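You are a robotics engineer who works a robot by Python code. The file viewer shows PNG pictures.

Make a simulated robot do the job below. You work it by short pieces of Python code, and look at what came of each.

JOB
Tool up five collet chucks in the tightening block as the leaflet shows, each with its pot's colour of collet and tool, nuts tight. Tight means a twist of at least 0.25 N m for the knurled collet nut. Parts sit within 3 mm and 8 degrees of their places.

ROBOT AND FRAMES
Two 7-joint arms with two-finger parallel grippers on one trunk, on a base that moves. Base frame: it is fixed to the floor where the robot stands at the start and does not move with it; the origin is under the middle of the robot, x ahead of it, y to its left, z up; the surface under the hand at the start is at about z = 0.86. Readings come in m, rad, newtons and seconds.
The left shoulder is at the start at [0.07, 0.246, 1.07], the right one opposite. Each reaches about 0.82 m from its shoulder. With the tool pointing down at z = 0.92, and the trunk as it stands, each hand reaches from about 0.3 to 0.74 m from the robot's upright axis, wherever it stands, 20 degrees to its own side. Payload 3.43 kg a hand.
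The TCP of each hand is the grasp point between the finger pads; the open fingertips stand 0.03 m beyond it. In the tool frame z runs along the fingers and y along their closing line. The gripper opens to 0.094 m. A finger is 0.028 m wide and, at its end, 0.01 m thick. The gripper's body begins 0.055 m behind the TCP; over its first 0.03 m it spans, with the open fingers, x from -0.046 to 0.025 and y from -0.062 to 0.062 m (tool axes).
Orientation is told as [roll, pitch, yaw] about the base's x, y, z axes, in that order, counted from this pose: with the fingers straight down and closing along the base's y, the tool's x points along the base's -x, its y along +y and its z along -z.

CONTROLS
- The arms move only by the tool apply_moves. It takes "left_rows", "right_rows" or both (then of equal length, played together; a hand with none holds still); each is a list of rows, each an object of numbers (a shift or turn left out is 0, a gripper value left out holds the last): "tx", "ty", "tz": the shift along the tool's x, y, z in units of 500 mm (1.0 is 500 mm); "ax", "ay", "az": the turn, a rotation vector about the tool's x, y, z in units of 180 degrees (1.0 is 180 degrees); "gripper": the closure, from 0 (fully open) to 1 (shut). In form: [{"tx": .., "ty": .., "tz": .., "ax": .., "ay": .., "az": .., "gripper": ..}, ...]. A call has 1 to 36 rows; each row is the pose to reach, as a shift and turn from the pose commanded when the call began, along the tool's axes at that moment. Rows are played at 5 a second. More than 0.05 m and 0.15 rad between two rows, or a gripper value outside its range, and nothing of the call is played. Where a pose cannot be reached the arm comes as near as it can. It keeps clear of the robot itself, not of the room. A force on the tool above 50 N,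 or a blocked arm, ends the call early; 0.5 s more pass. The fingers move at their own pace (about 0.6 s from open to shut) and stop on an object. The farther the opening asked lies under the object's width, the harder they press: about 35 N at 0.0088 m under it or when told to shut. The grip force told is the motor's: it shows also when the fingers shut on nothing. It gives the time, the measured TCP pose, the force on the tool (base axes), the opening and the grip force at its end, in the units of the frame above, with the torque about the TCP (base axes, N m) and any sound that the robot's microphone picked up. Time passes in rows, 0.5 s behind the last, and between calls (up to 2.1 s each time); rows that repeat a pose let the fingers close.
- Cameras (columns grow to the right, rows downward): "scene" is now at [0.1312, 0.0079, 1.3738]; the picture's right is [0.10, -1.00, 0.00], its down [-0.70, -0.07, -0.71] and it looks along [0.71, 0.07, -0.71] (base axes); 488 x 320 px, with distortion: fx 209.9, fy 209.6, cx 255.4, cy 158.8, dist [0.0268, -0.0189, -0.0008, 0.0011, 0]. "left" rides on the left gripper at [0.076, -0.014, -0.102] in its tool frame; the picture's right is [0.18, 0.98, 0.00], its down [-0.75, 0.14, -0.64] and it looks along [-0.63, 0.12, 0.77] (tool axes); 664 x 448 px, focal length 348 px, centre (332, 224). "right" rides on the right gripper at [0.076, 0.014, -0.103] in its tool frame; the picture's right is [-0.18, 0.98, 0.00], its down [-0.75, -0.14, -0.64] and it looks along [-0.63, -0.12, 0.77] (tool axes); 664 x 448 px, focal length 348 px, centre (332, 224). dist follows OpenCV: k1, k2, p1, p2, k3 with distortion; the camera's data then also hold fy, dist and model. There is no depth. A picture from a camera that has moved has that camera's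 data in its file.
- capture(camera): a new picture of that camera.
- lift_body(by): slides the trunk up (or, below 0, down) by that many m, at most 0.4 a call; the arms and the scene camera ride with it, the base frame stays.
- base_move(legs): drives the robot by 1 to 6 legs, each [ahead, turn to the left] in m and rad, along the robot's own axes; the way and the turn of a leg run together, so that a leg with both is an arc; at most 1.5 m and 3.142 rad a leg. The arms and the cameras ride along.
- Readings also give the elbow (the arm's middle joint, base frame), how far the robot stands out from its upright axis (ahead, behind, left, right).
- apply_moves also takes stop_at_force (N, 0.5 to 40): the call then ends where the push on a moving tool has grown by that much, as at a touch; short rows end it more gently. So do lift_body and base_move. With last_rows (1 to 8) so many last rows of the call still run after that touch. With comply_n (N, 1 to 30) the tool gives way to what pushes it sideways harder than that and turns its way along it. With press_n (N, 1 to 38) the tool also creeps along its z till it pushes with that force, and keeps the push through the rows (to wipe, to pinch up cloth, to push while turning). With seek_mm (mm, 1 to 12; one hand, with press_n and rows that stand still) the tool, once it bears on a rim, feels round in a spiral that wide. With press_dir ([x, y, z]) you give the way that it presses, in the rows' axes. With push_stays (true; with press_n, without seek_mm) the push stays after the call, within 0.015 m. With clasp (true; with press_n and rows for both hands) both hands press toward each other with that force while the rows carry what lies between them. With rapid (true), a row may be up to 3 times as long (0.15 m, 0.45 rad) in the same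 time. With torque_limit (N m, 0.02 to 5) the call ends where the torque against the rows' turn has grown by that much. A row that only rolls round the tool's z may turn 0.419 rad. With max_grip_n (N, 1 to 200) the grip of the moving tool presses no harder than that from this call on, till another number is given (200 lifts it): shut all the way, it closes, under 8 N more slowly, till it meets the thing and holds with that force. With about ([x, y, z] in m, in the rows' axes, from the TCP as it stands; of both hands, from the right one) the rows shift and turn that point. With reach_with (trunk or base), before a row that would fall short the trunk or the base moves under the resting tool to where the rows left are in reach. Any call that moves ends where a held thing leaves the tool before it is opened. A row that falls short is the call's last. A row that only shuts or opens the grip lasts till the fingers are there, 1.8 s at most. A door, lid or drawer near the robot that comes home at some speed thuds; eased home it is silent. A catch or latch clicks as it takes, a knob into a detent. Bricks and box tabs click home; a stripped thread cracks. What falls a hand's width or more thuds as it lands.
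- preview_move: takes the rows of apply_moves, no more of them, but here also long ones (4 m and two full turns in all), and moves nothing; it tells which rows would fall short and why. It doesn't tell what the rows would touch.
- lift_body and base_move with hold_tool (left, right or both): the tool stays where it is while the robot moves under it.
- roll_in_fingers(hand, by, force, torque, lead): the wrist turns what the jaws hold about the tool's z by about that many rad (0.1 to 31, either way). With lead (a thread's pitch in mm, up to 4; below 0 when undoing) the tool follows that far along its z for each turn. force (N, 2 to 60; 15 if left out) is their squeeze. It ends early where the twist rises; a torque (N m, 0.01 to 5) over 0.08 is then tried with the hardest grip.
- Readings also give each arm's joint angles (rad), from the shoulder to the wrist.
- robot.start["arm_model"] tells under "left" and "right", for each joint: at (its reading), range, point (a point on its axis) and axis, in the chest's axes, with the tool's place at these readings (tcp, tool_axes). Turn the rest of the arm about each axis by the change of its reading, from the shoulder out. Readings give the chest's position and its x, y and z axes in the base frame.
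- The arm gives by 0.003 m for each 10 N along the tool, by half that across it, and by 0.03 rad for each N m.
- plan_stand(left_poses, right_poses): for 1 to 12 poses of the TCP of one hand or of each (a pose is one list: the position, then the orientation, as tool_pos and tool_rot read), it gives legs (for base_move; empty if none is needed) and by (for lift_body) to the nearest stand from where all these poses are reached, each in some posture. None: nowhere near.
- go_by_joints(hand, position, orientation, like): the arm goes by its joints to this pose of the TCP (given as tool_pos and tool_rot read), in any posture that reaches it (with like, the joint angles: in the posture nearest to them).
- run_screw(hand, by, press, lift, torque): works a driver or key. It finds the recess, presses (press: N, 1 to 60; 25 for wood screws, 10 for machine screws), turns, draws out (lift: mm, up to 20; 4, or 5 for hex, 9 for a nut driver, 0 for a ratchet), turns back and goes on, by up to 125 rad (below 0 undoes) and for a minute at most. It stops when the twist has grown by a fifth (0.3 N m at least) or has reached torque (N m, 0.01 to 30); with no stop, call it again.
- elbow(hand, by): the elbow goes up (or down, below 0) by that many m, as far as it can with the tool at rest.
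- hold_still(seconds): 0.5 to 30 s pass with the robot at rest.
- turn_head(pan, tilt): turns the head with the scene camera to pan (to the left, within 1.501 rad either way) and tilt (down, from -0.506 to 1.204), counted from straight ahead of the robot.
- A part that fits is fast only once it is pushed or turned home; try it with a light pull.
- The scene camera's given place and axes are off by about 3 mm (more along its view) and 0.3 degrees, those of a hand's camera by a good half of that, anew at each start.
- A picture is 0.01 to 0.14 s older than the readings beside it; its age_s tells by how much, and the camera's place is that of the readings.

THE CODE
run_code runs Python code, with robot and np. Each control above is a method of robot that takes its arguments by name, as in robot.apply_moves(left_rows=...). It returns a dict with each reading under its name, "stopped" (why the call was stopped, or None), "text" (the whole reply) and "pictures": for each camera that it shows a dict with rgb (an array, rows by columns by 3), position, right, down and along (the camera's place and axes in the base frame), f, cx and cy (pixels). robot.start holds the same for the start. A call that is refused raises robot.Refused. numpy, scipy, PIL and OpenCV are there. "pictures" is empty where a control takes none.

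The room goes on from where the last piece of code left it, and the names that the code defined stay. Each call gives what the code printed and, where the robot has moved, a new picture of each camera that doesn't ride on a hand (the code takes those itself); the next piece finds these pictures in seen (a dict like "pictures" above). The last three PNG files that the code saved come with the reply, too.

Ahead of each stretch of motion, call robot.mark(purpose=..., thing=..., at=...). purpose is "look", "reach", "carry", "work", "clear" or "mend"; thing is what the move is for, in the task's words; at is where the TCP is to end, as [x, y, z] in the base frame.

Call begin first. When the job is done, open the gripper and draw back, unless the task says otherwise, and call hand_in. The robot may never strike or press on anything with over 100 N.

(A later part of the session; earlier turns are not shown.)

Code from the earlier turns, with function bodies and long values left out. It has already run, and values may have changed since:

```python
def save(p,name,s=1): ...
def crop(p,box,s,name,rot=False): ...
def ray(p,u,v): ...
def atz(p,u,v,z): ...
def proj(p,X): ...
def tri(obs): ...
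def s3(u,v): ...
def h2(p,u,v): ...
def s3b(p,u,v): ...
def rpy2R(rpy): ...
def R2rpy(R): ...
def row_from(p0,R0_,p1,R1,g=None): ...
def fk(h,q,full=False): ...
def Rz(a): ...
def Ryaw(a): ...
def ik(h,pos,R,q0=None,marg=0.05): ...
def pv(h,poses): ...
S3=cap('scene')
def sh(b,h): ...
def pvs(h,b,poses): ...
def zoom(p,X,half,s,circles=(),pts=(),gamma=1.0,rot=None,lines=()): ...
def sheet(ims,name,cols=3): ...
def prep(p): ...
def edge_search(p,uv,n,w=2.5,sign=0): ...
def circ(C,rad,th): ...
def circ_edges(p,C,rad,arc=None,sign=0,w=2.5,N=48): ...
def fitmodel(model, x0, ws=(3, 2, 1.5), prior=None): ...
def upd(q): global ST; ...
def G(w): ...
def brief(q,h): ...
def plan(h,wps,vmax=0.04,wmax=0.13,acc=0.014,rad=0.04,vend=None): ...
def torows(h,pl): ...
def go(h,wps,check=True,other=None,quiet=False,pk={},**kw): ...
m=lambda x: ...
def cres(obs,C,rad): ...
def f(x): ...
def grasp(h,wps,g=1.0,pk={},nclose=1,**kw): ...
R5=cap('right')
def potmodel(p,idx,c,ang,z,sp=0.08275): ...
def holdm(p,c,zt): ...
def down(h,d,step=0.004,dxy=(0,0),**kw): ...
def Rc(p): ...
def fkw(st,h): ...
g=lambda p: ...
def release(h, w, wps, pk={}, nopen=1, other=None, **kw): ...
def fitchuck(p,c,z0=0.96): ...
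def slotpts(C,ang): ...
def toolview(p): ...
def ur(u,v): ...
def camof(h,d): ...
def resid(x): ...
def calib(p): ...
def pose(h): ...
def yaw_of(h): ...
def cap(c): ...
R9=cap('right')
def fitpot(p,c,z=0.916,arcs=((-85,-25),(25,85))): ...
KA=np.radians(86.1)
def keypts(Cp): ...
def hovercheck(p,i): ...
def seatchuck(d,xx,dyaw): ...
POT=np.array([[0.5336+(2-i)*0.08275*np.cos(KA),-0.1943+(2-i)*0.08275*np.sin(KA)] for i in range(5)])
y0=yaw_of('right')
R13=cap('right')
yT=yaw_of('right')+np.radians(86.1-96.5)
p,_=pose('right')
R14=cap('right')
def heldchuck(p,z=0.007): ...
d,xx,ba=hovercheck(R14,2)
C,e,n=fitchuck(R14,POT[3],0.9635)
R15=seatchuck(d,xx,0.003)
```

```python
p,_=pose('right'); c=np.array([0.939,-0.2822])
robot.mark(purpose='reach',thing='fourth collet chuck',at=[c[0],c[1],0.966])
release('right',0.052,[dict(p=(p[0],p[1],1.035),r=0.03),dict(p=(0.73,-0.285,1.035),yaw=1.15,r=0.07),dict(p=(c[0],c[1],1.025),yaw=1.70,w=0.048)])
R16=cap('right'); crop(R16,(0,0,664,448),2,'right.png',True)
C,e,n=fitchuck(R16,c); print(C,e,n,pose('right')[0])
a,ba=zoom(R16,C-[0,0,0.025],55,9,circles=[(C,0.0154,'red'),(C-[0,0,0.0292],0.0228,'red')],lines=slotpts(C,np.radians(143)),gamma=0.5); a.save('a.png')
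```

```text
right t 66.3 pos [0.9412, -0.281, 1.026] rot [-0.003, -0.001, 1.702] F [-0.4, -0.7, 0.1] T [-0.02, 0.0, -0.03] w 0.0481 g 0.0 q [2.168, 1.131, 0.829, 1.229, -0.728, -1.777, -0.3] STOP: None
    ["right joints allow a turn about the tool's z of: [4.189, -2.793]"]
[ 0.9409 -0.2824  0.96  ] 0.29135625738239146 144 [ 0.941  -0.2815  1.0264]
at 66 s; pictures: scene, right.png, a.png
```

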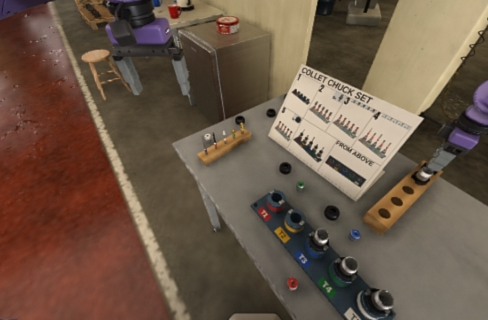

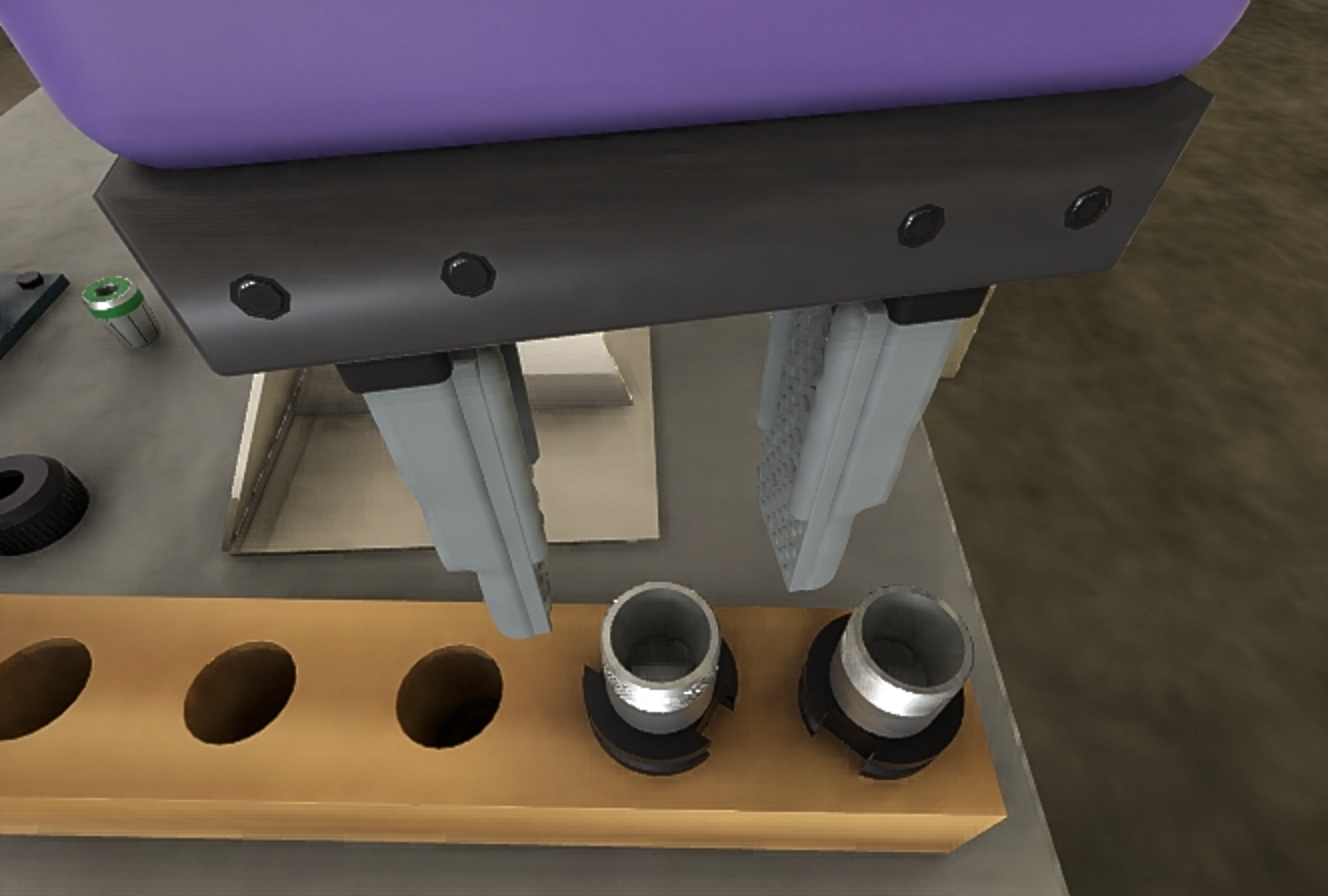

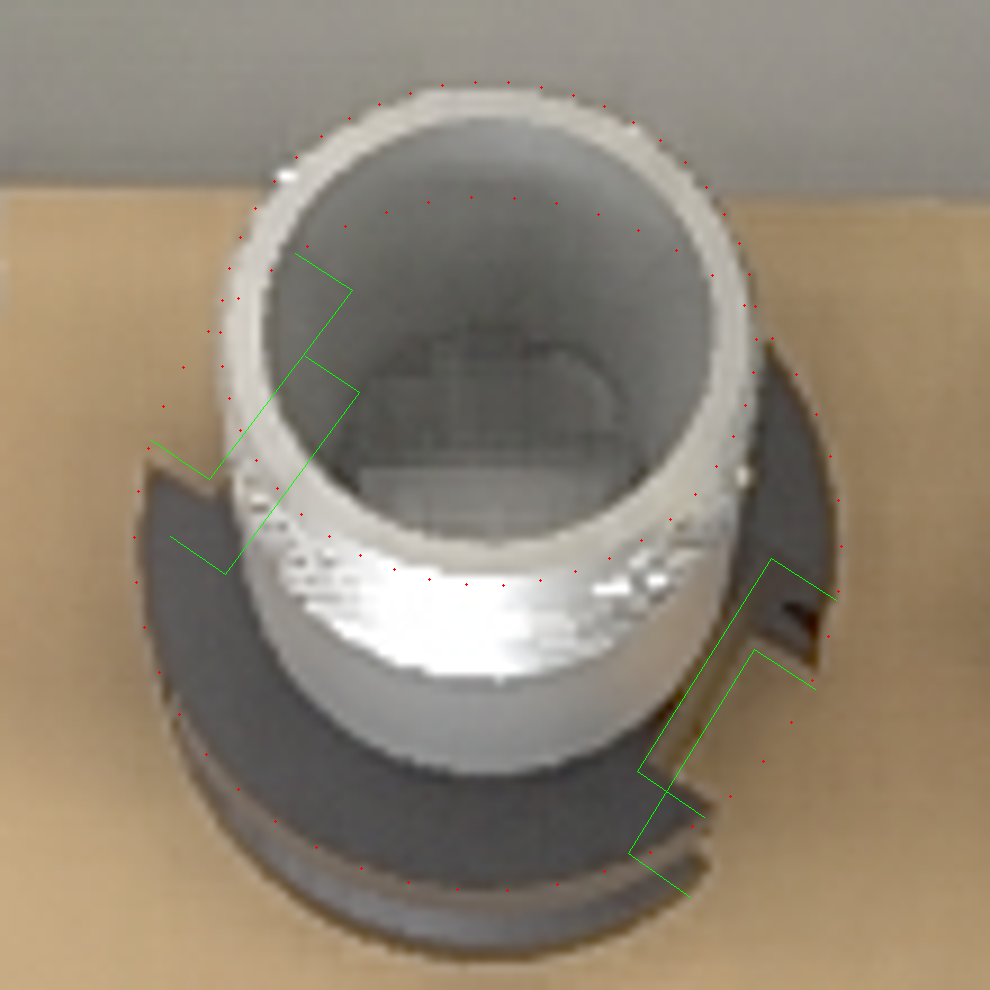

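```python
POT=np.array([[0.5331+(2-i)*0.08275*np.cos(KA),-0.195+(2-i)*0.08275*np.sin(KA)] for i in range(5)])
C5,e,n=fitchuck(R16,C[:2]+[0.065,-0.0045]); print('H5',C5,e,n)
y0=yaw_of('right')
grasp('right',[dict(p=(C[0],C[1],1.0),yaw=y0,w=0.046,r=0.02),dict(p=(C[0],C[1],0.966),yaw=y0,w=0.045)],pk=dict(vmax=0.025))
R17=cap('right'); print(heldchuck(R17)); crop(R17,(0,0,664,448),2,'b.png',True)
yT=yaw_of('right')+np.radians(86.1-146)
robot.mark(purpose='carry',thing='fourth collet chuck to pot T2',at=[POT[1][0],POT[1][1],0.97])
p,_=pose('right')
go('right',[dict(p=(p[0],p[1],1.065),r=0.025),dict(p=(0.73,-0.28,1.065),yaw=y0-0.45,r=0.07),dict(p=(POT[1][0],POT[1][1],1.065),yaw=yT,r=0.025),dict(p=(POT[1][0],POT[1][1],1.035),yaw=yT)],pk=dict(vmax=0.038,acc=0.01))
R18=cap('right'); crop(R18,(0,0,664,448),2,'right.png',True)
d,xx,ba=hovercheck(R18,1)
```

```text
H5 [ 1.0058 -0.287   0.96  ] 0.19308202908085692 136
right t 69.0 pos [0.9418, -0.284, 0.9654] rot [0.0, 0.003, 1.701] F [-0.2, 0.1, 0.4] T [0.02, -0.01, 0.04] w 0.0317 g 34.9 q [2.061, 1.129, 0.794, 1.234, -0.792, -1.597, -0.382] STOP: None
    ["right joints allow a turn about the tool's z of: [4.189, -2.618]"]
(array([ 0.941 , -0.2826,  0.9579]), array([-0.0012,  0.0003,  0.0075]), 0.1052292826876579, 139)
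right t 74.4 pos [0.5363, -0.1115, 1.0352] rot [-0.004, 0.001, 0.656] F [-0.5, -0.2, -4.5] T [0.0, 0.03, -0.01] w 0.0317 g 35.3 q [2.4, 0.597, 0.89, 2.126, -0.651, -1.363, 1.761] STOP: None
    ["right joints allow a turn about the tool's z of: [2.269, -5.76]"]
pot [ 0.538  -0.1136  0.916 ] 0.10840365627105954 71 chuck [ 0.537  -0.1106  1.0278] [-0.0014  0.0002  0.0077] 0.12021871158555322 138 shift [ 0.001 -0.003]
at 74 s; pictures: scene, b.png, right.png, a.png
```

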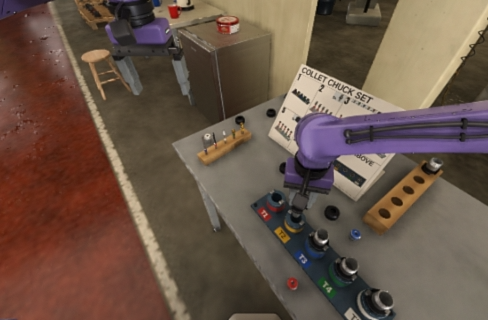

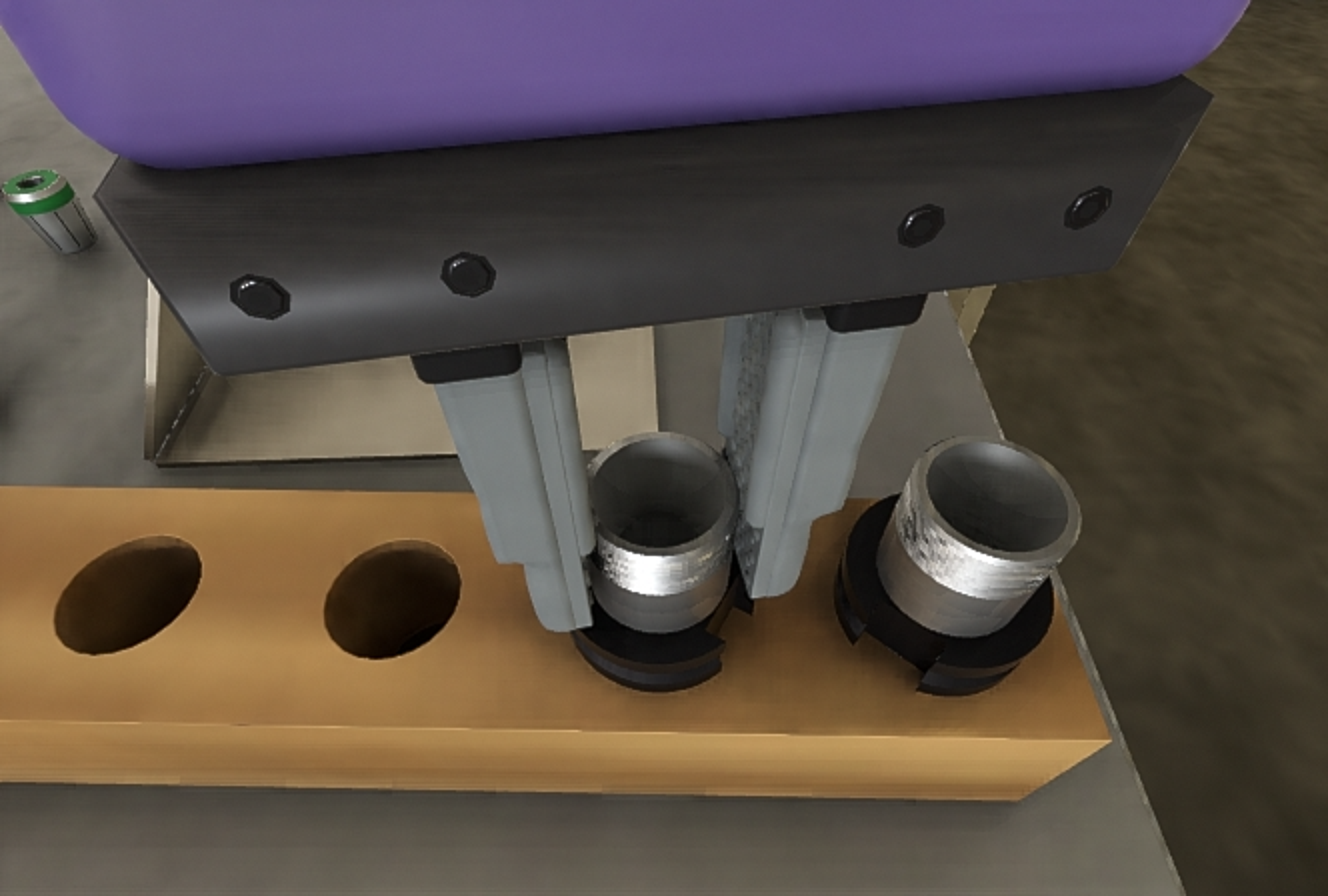

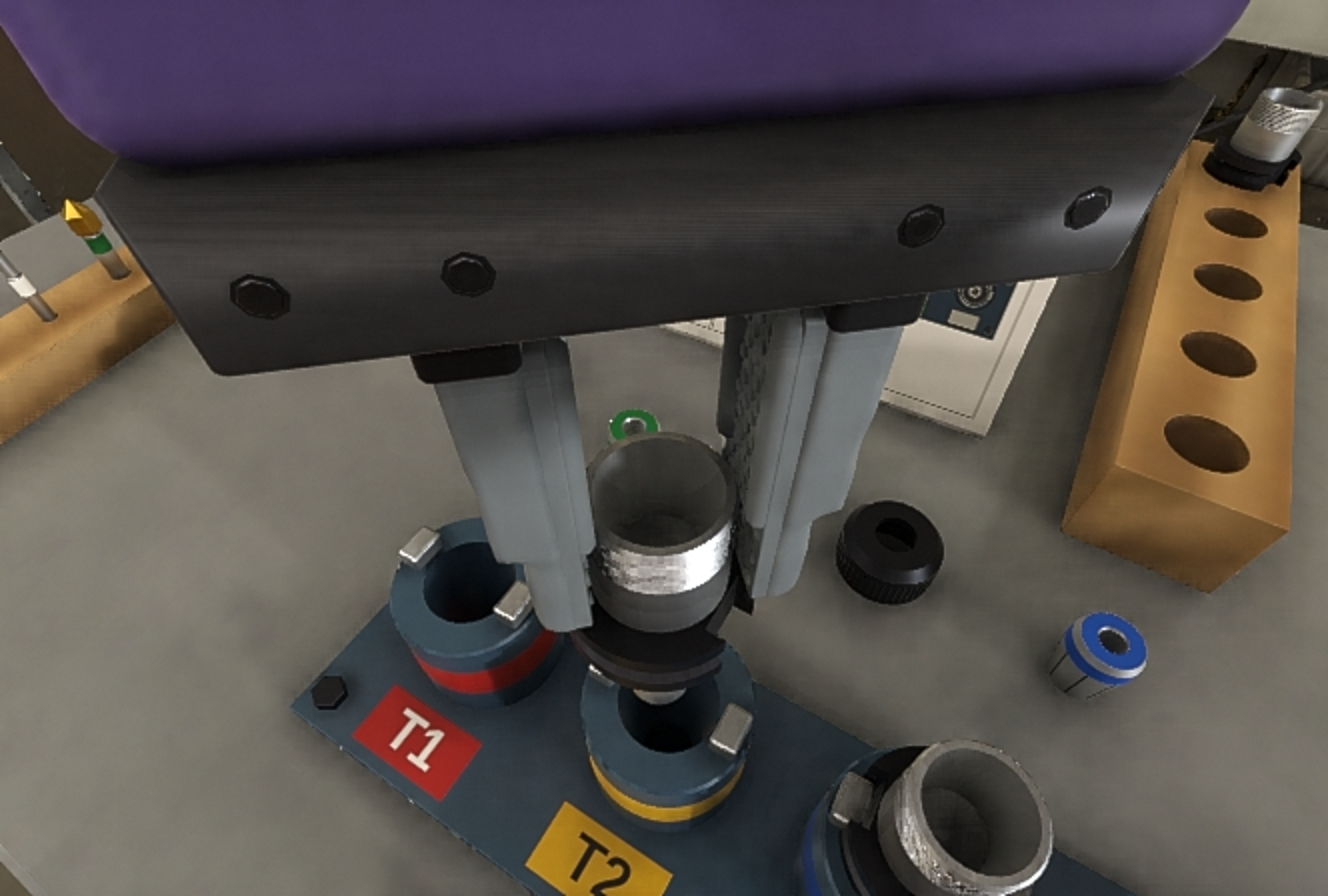

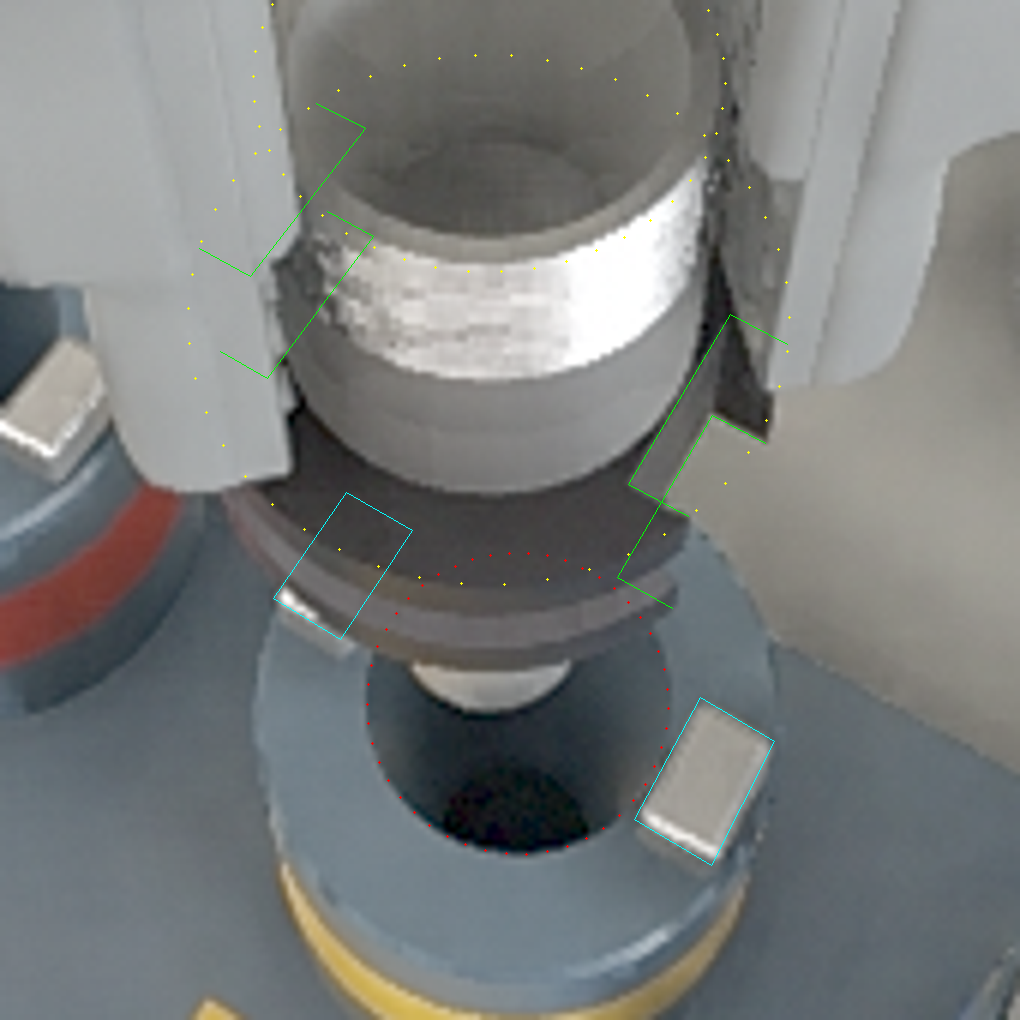

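```python
R19=seatchuck(d,xx,0.0); crop(R19,(200,30,460,270),4,'right.png',True)
a,ba=zoom(R17,C5-[0,0,0.025],65,8,circles=[(C5,0.0154,'red'),(C5-[0,0,0.0292],0.0228,'red')],lines=slotpts(C5,np.radians(55)),gamma=0.5); a.save('a.png')
```

```text
right t 75.7 pos [0.5385, -0.1147, 0.9836] rot [0.004, -0.001, 0.657] F [-0.4, 0.5, -4.6] T [0.03, -0.02, -0.02] w 0.0317 g 34.7 q [2.3, 0.583, 0.834, 2.154, -0.833, -1.227, 1.775] STOP: None
    ["right joints allow a turn about the tool's z of: [2.443, -5.585]"]
right t 77.6 pos [0.5372, -0.1162, 0.9718] rot [0.006, -0.002, 0.654] F [-0.5, 0.0, -2.1] T [-0.07, 0.0, -0.01] w 0.0317 g 35.1 q [2.285, 0.567, 0.815, 2.155, -0.867, -1.19, 1.778] STOP: stopped in row 7 (right hand): the force on the tool changed by as much as was asked; the commanded pose now lies on the row's line, as far along as the tool got
    ["right joints allow a turn about the tool's z of: [2.443, -5.585]", "stopped in row 7 (right hand): the force on the tool changed by as much as was asked; the commanded pose now lies on the row's line, as far along as the tool got"]
chuck (array([ 0.5379, -0.1144,  0.9641]), array([-0.0014,  0.0003,  0.0076]), 0.12260806520397, 135)
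at 78 s; pictures: scene, right.png, a.png
```

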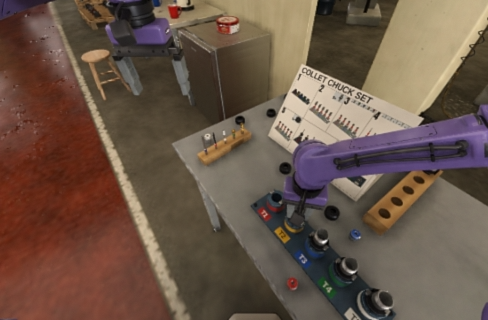

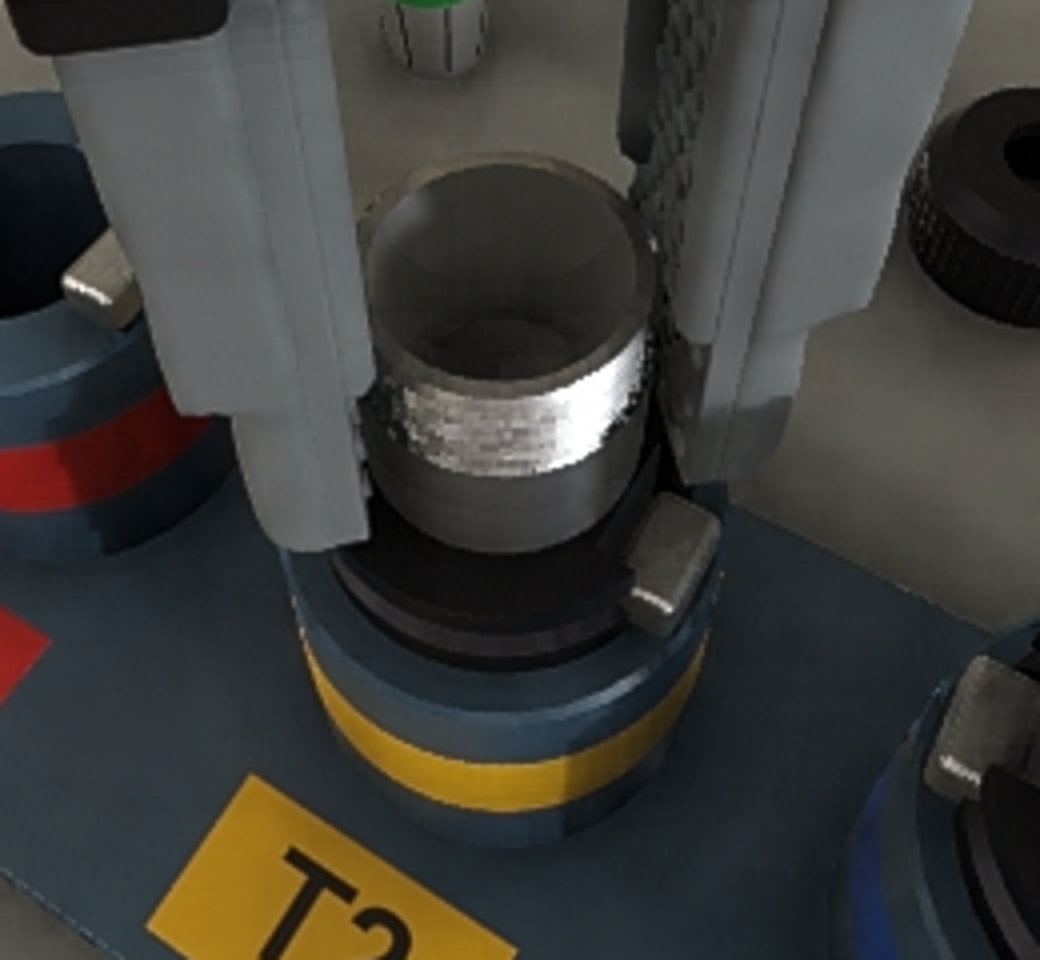

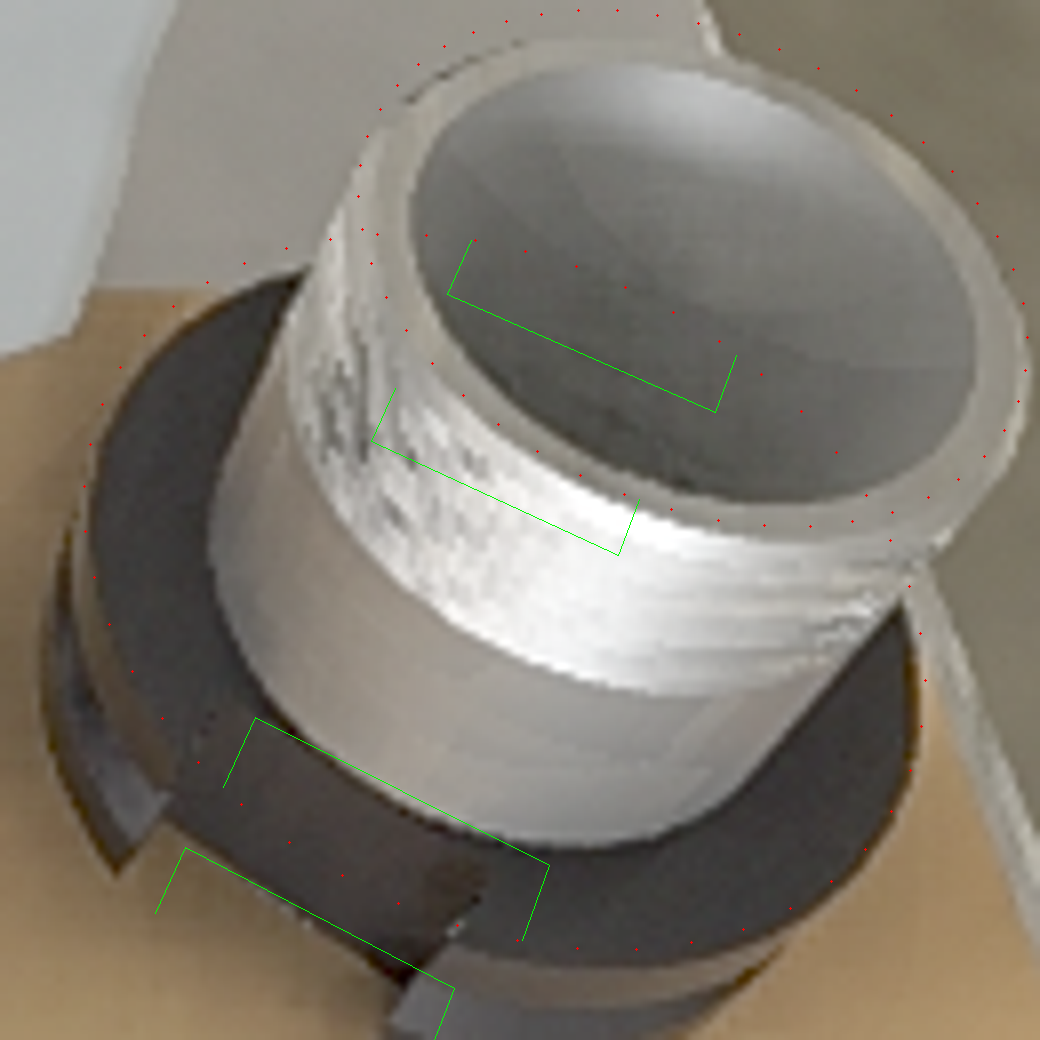

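```python
p,_=pose('right')
robot.mark(purpose='reach',thing='fifth collet chuck',at=[1.005,-0.287,0.966])
release('right',0.052,[dict(p=(p[0],p[1],1.04),r=0.03),dict(p=(0.73,-0.29,1.05),yaw=1.0,r=0.08),dict(p=(1.003,-0.295,1.06),yaw=1.5,w=0.06,tilt=(0.3,0,0))])
R20=cap('right'); crop(R20,(0,0,664,448),2,'right.png',True)
```

```text
right t 82.4 pos [1.0029, -0.295, 1.06] rot [0.023, -0.297, 1.495] F [0.7, 0.1, -0.7] T [-0.02, 0.03, 0.03] w 0.0597 g 0.1 q [2.142, 1.065, 0.77, 0.857, -0.421, -1.662, -0.496] STOP: None
    ["right joints allow a turn about the tool's z of: [3.84, -2.618]"]
at 82 s; pictures: scene, right.png
```

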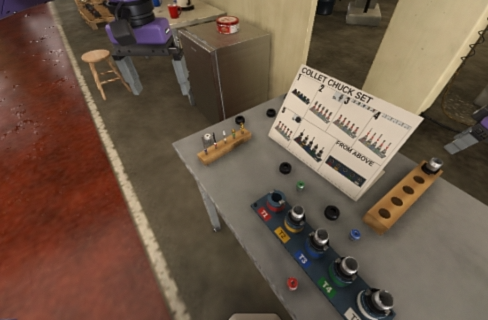

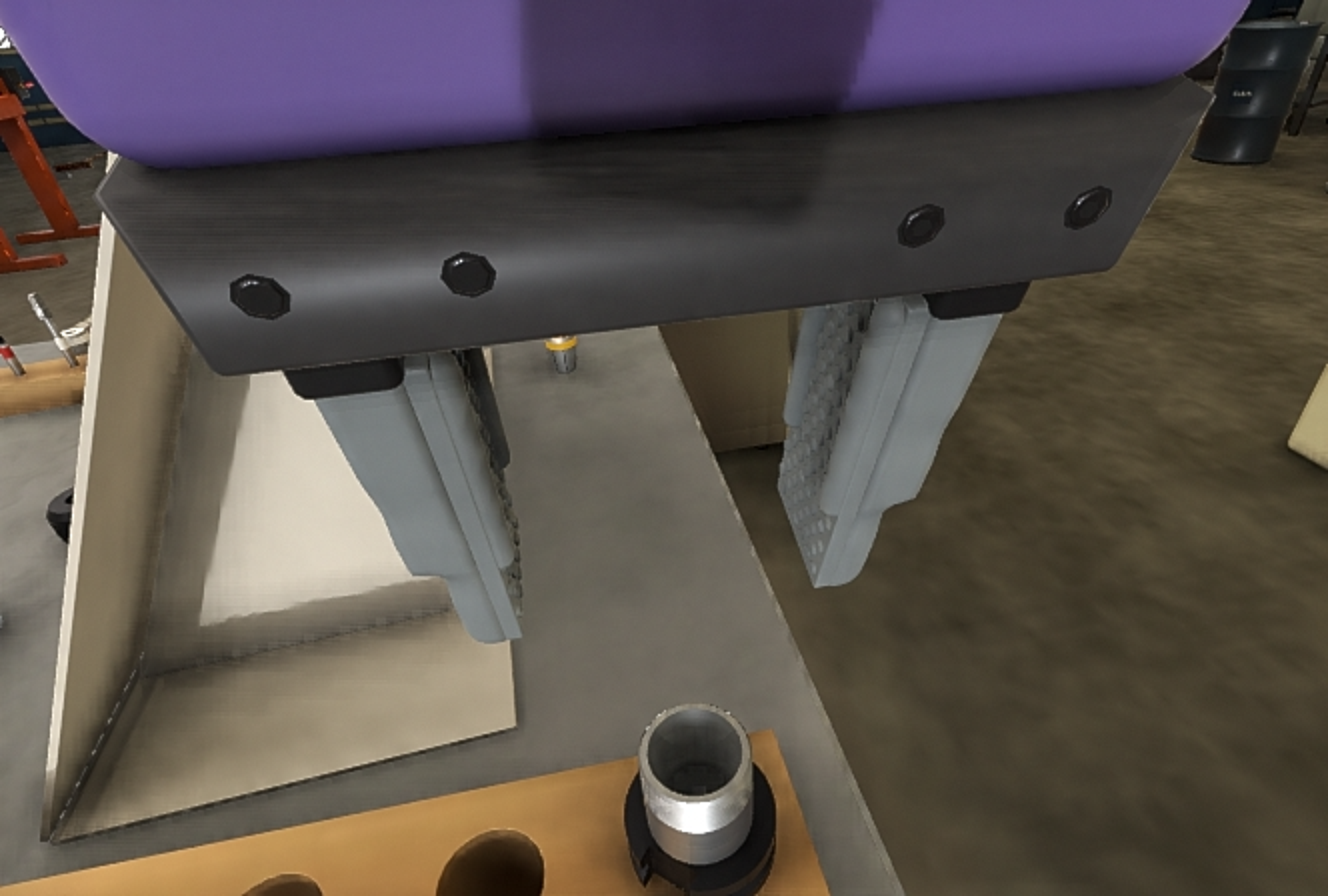

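```python
print('yellow bottom',atz(R20,*ur(565,369),0.86),'band',atz(R20,*ur(562,343),0.888))
crop(R20,(664-320,448-200,664-240,448-160),14,'b.png',True)
C,e,n=fitchuck(R20,C5[:2]); print(C,e,n,pose('right')[0])
go('right',[dict(p=(C[0],C[1],1.015),yaw=1.22,w=0.052)],pk=dict(vmax=0.03))
R21=cap('right')
C,e,n=fitchuck(R21,C[:2]); print(C,e,n,pose('right')[0])
a,ba=zoom(R21,C-[0,0,0.025],60,8,circles=[(C,0.0154,'red'),(C-[0,0,0.0292],0.0228,'red')],lines=slotpts(C,np.radians(46)),gamma=0.5); a.save('a.png')
```

```text
yellow bottom [1.0124 0.1655 0.86  ] band [1.0133 0.1589 0.888 ]
[ 1.0061 -0.2873  0.96  ] 0.12457144477083182 144 [ 1.0027 -0.2949  1.0607]
right t 84.3 pos [1.0083, -0.2859, 1.0132] rot [-0.002, -0.001, 1.222] F [0.3, -0.1, -0.2] T [-0.01, 0.0, 0.03] w 0.0518 g 0.3 q [1.988, 0.848, 0.644, 0.696, -0.407, -1.709, -0.178] STOP: None
    ["right joints allow a turn about the tool's z of: [3.491, -2.967]"]
[ 1.0064 -0.2871  0.96  ] 0.2363330622412242 127 [ 1.0075 -0.2857  1.0147]
at 84 s; pictures: scene, b.png, a.png
```

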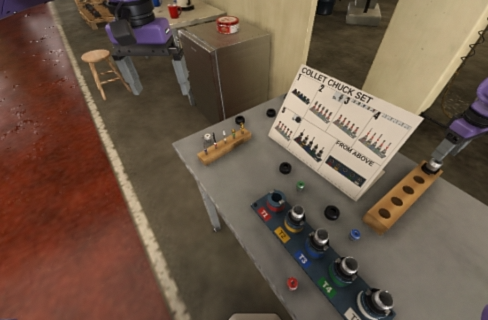

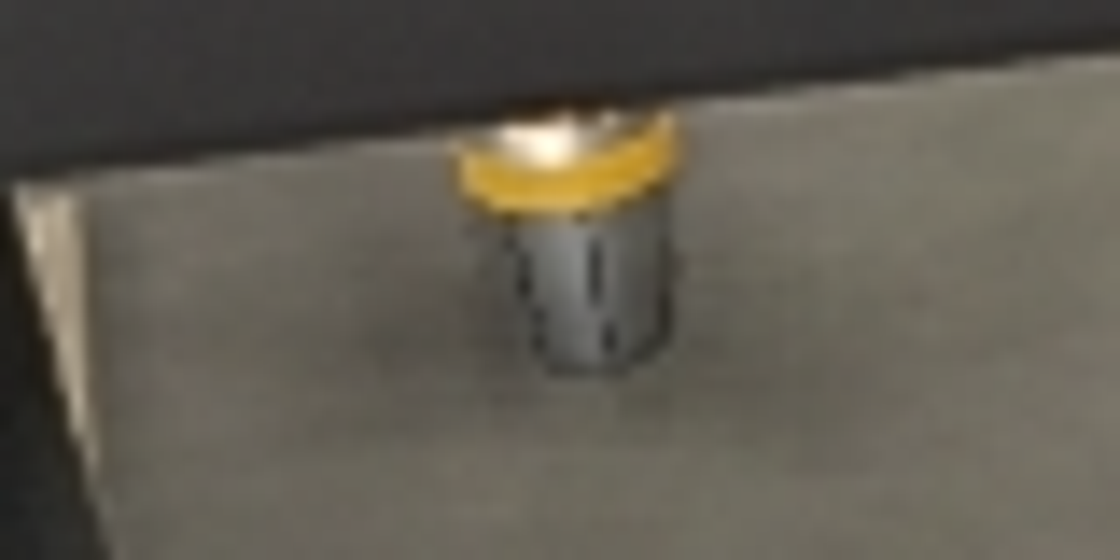

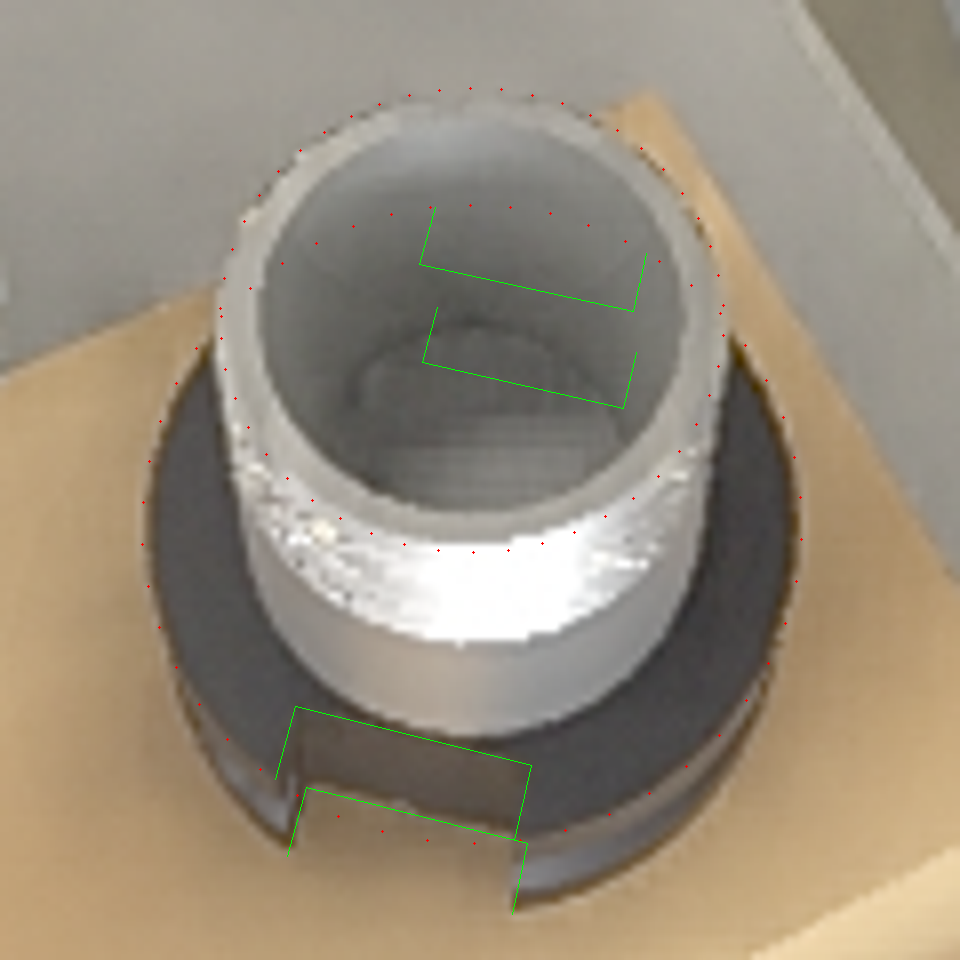

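```python
print('fridge',atz(*s3b(S3,328,555),0),atz(*s3b(S3,418,425),0),atz(*s3b(S3,85,560),0),'wall',atz(*s3b(S3,445,425),0))
y0=yaw_of('right')
grasp('right',[dict(p=(C[0],C[1],0.998),yaw=y0,w=0.052,r=0.015),dict(p=(C[0],C[1],0.966),yaw=y0,w=0.048)],pk=dict(vmax=0.025))
R22=cap('right'); print(heldchuck(R22))
yT=yaw_of('right')+np.radians(86.1-46)
robot.mark(purpose='carry',thing='fifth collet chuck to pot T1',at=[POT[0][0],POT[0][1],0.97])
p,_=pose('right')
go('right',[dict(p=(p[0],p[1],1.065),r=0.025),dict(p=(0.70,-0.28,1.068),yaw=y0+0.3,r=0.08),dict(p=(POT[0][0],POT[0][1]-0.001,1.068),yaw=yT,r=0.025),dict(p=(POT[0][0],POT[0][1]-0.001,1.035),yaw=yT)],pk=dict(vmax=0.04,acc=0.01))
R23=cap('right'); crop(R23,(0,0,664,448),2,'right.png',True)
d,xx,ba=hovercheck(R23,0)
```

```text
fridge [1.1324 1.2221 0.    ] [1.6533 1.1619 0.    ] [1.1143 1.8945 0.    ] wall [1.6534 1.0726 0.    ]
right t 86.5 pos [1.0071, -0.2876, 0.9654] rot [-0.001, -0.001, 1.225] F [-0.1, 0.4, -0.5] T [-0.02, -0.02, -0.01] w 0.0294 g 34.9 q [1.887, 0.871, 0.693, 0.714, -0.473, -1.6, -0.216] STOP: None
    ["right joints allow a turn about the tool's z of: [3.491, -2.793]"]
(array([ 1.0066, -0.2871,  0.9577]), array([-0.0009,  0.0002,  0.0084]), 0.07082790572850578, 120)
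right t 91.6 pos [0.5438, -0.0295, 1.035] rot [0.003, -0.003, 1.921] F [-0.6, -0.5, -4.7] T [-0.02, 0.01, -0.02] w 0.0294 g 35.0 q [2.176, 0.429, 1.037, 1.792, -0.639, -1.471, 0.487] STOP: None
    ["right joints allow a turn about the tool's z of: [3.491, -4.363]"]
pot [ 0.5423 -0.0326  0.916 ] 0.13222567281597736 96 chuck [ 0.5429 -0.0286  1.0256] [-0.0009  0.0003  0.0085] 0.12777693226281645 139 shift [-0.0006 -0.004 ]
at 92 s; pictures: scene, right.png, a.png
```

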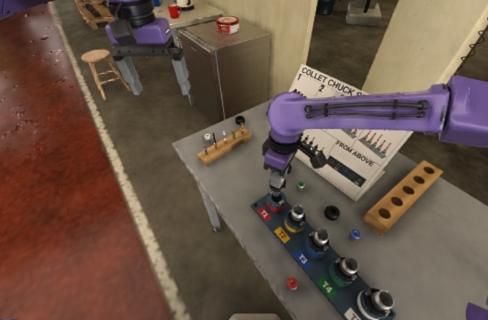

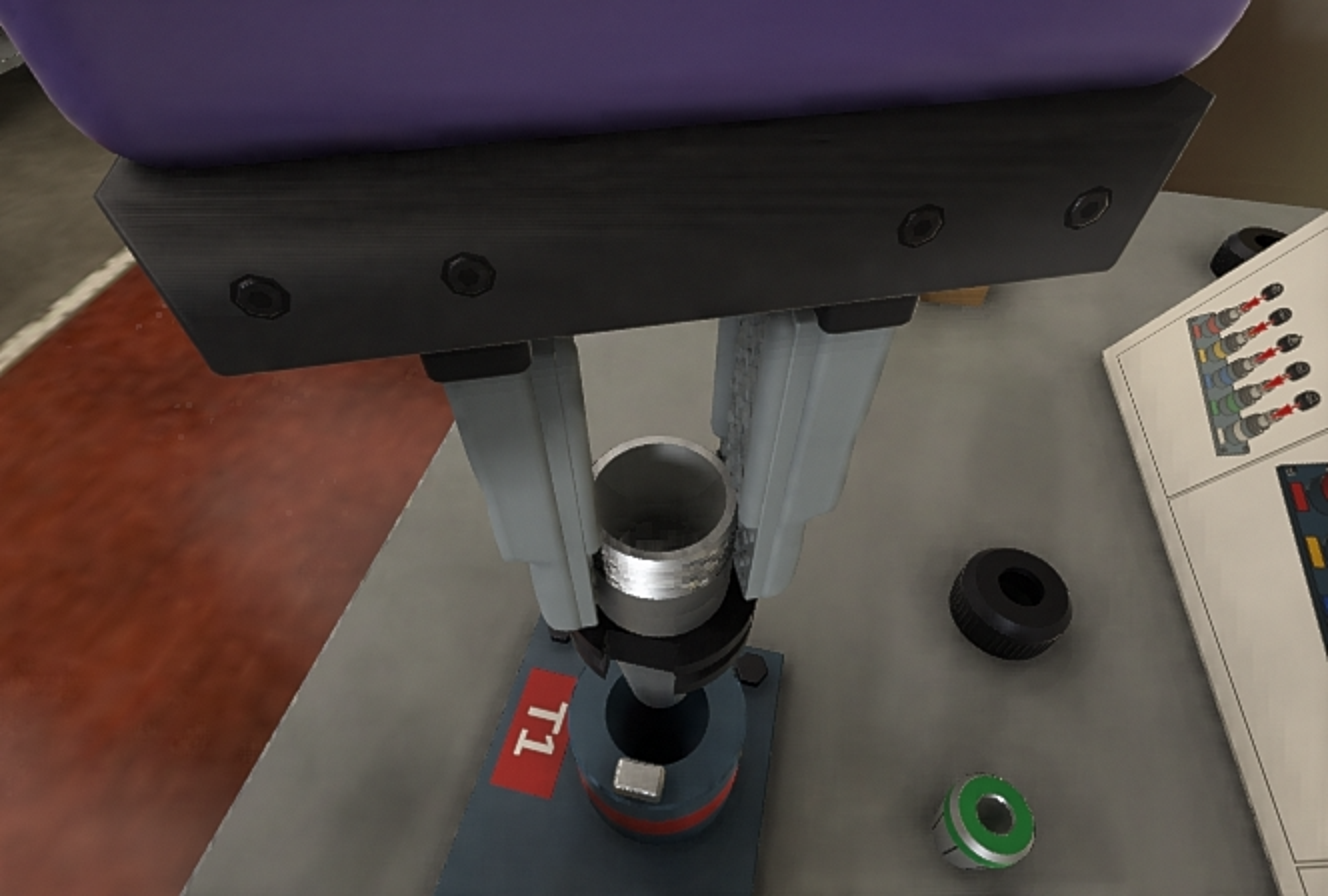

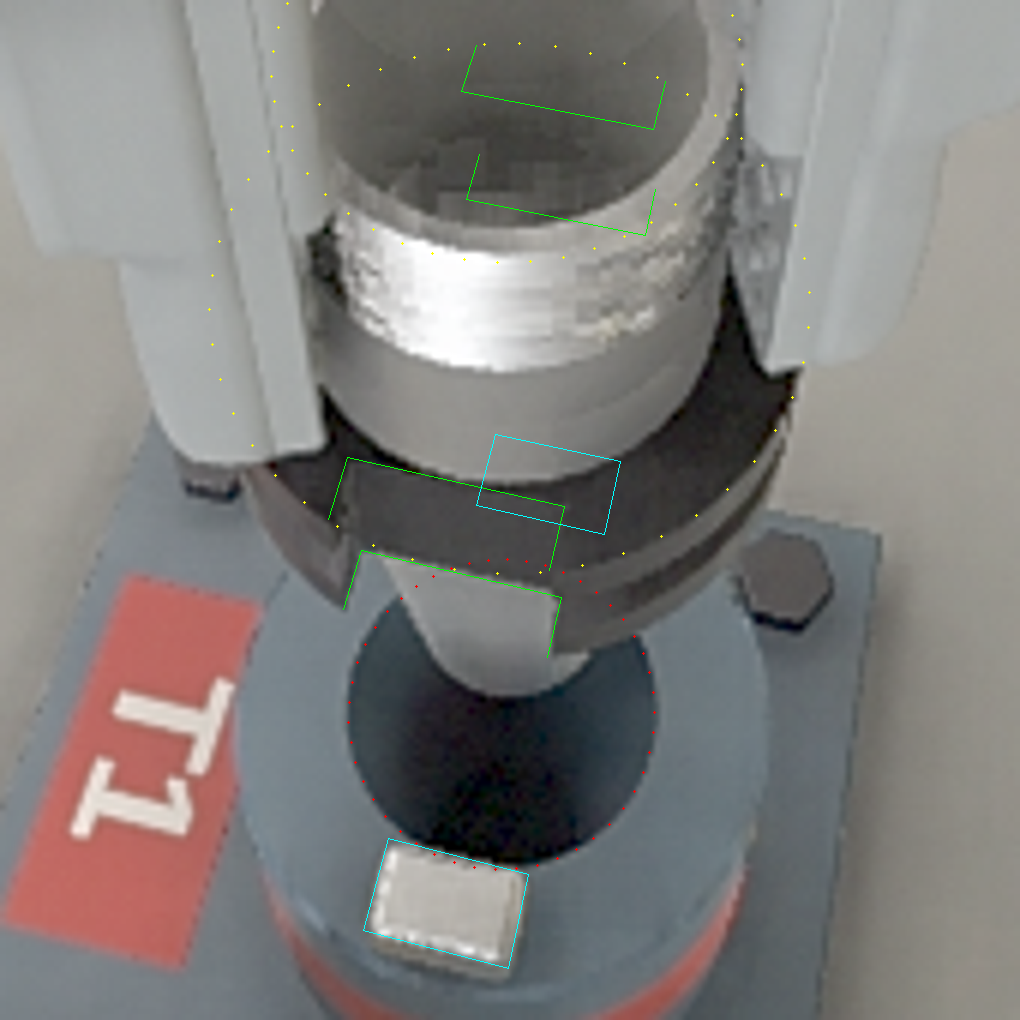

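```python
R24=seatchuck(np.array([-0.0006,-0.0036]),xx,0.0); crop(R24,(200,30,460,270),4,'right.png',True)
```

```text
right t 92.9 pos [0.5441, -0.0321, 0.9844] rot [0.003, -0.003, 1.921] F [0.7, -0.2, -4.9] T [-0.05, 0.01, 0.04] w 0.0294 g 35.1 q [2.084, 0.429, 1.004, 1.82, -0.778, -1.372, 0.496] STOP: None
    ["right joints allow a turn about the tool's z of: [3.316, -4.363]"]
right t 95.0 pos [0.5444, -0.0326, 0.9721] rot [0.004, -0.002, 1.921] F [-1.8, -1.7, -2.6] T [-0.05, 0.07, -0.01] w 0.0294 g 35.1 q [2.068, 0.419, 0.986, 1.817, -0.801, -1.34, 0.487] STOP: stopped in row 7 (right hand): the force on the tool changed by as much as was asked; the commanded pose now lies on the row's line, as far along as the tool got
    ["right joints allow a turn about the tool's z of: [3.316, -4.189]", "stopped in row 7 (right hand): the force on the tool changed by as much as was asked; the commanded pose now lies on the row's line, as far along as the tool got"]
chuck (array([ 0.5435, -0.0315,  0.9643]), array([-0.0009,  0.0003,  0.0085]), 0.1285642381052654, 140)
at 95 s; pictures: scene, right.png
```

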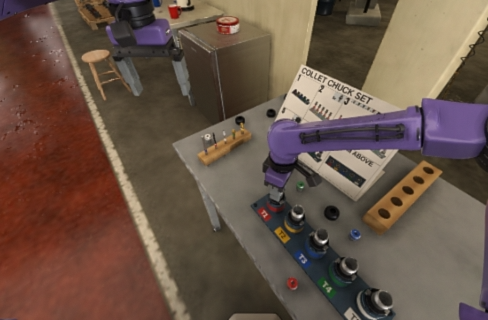

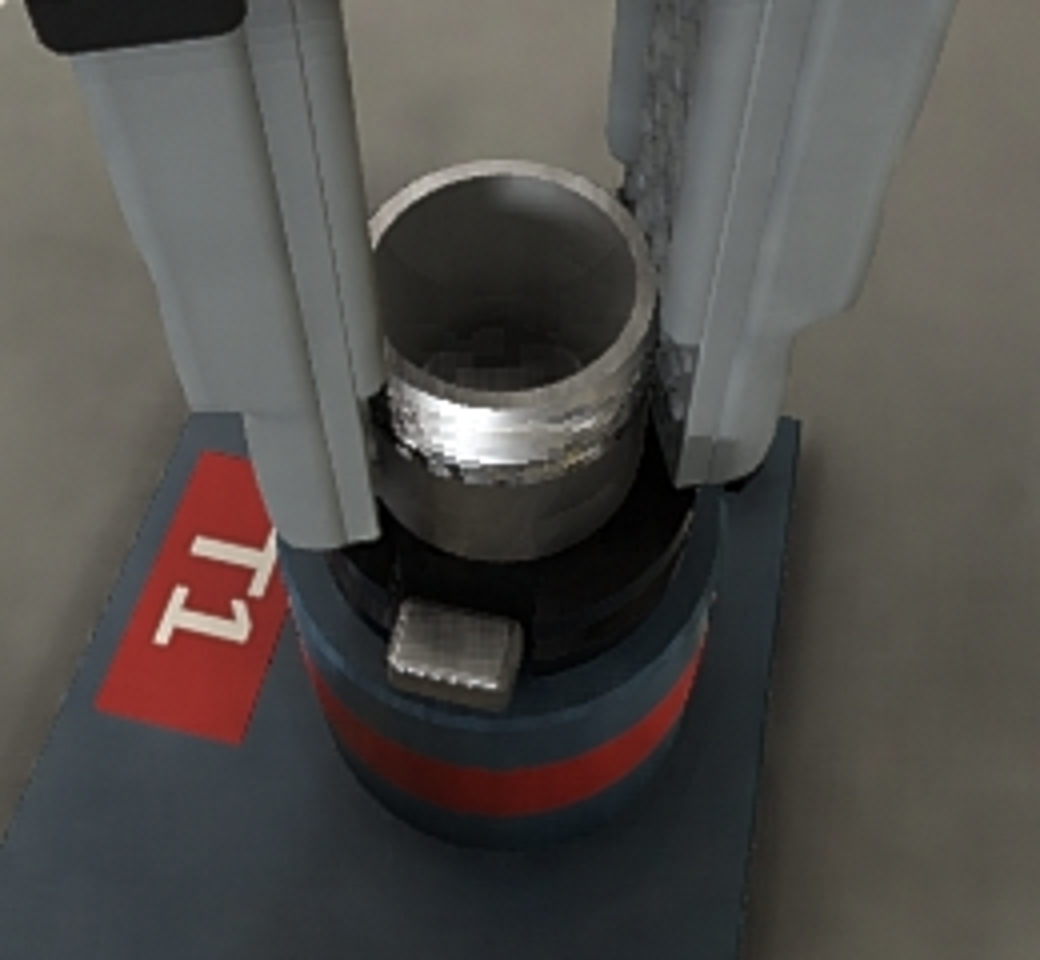

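```python
cb=np.array([0.641,-0.247,0.885])
ims=[];BK=[]
for p,c,hf,s in ((R9,cb,28,11),(R14,cb,28,11),(R18,cb,28,11),(R23,(0.648,-0.036,0.885),28,11),(R17,(0.648,-0.036,0.88),28,11),(R5,(0.648,-0.036,0.88),28,11)):
    im,bk=zoom(p,c,hf,s,gamma=0.8); ims.append(im); BK.append(bk)
sheet(ims,'a.png')
```

```text
at 95 s; pictures: a.png
```

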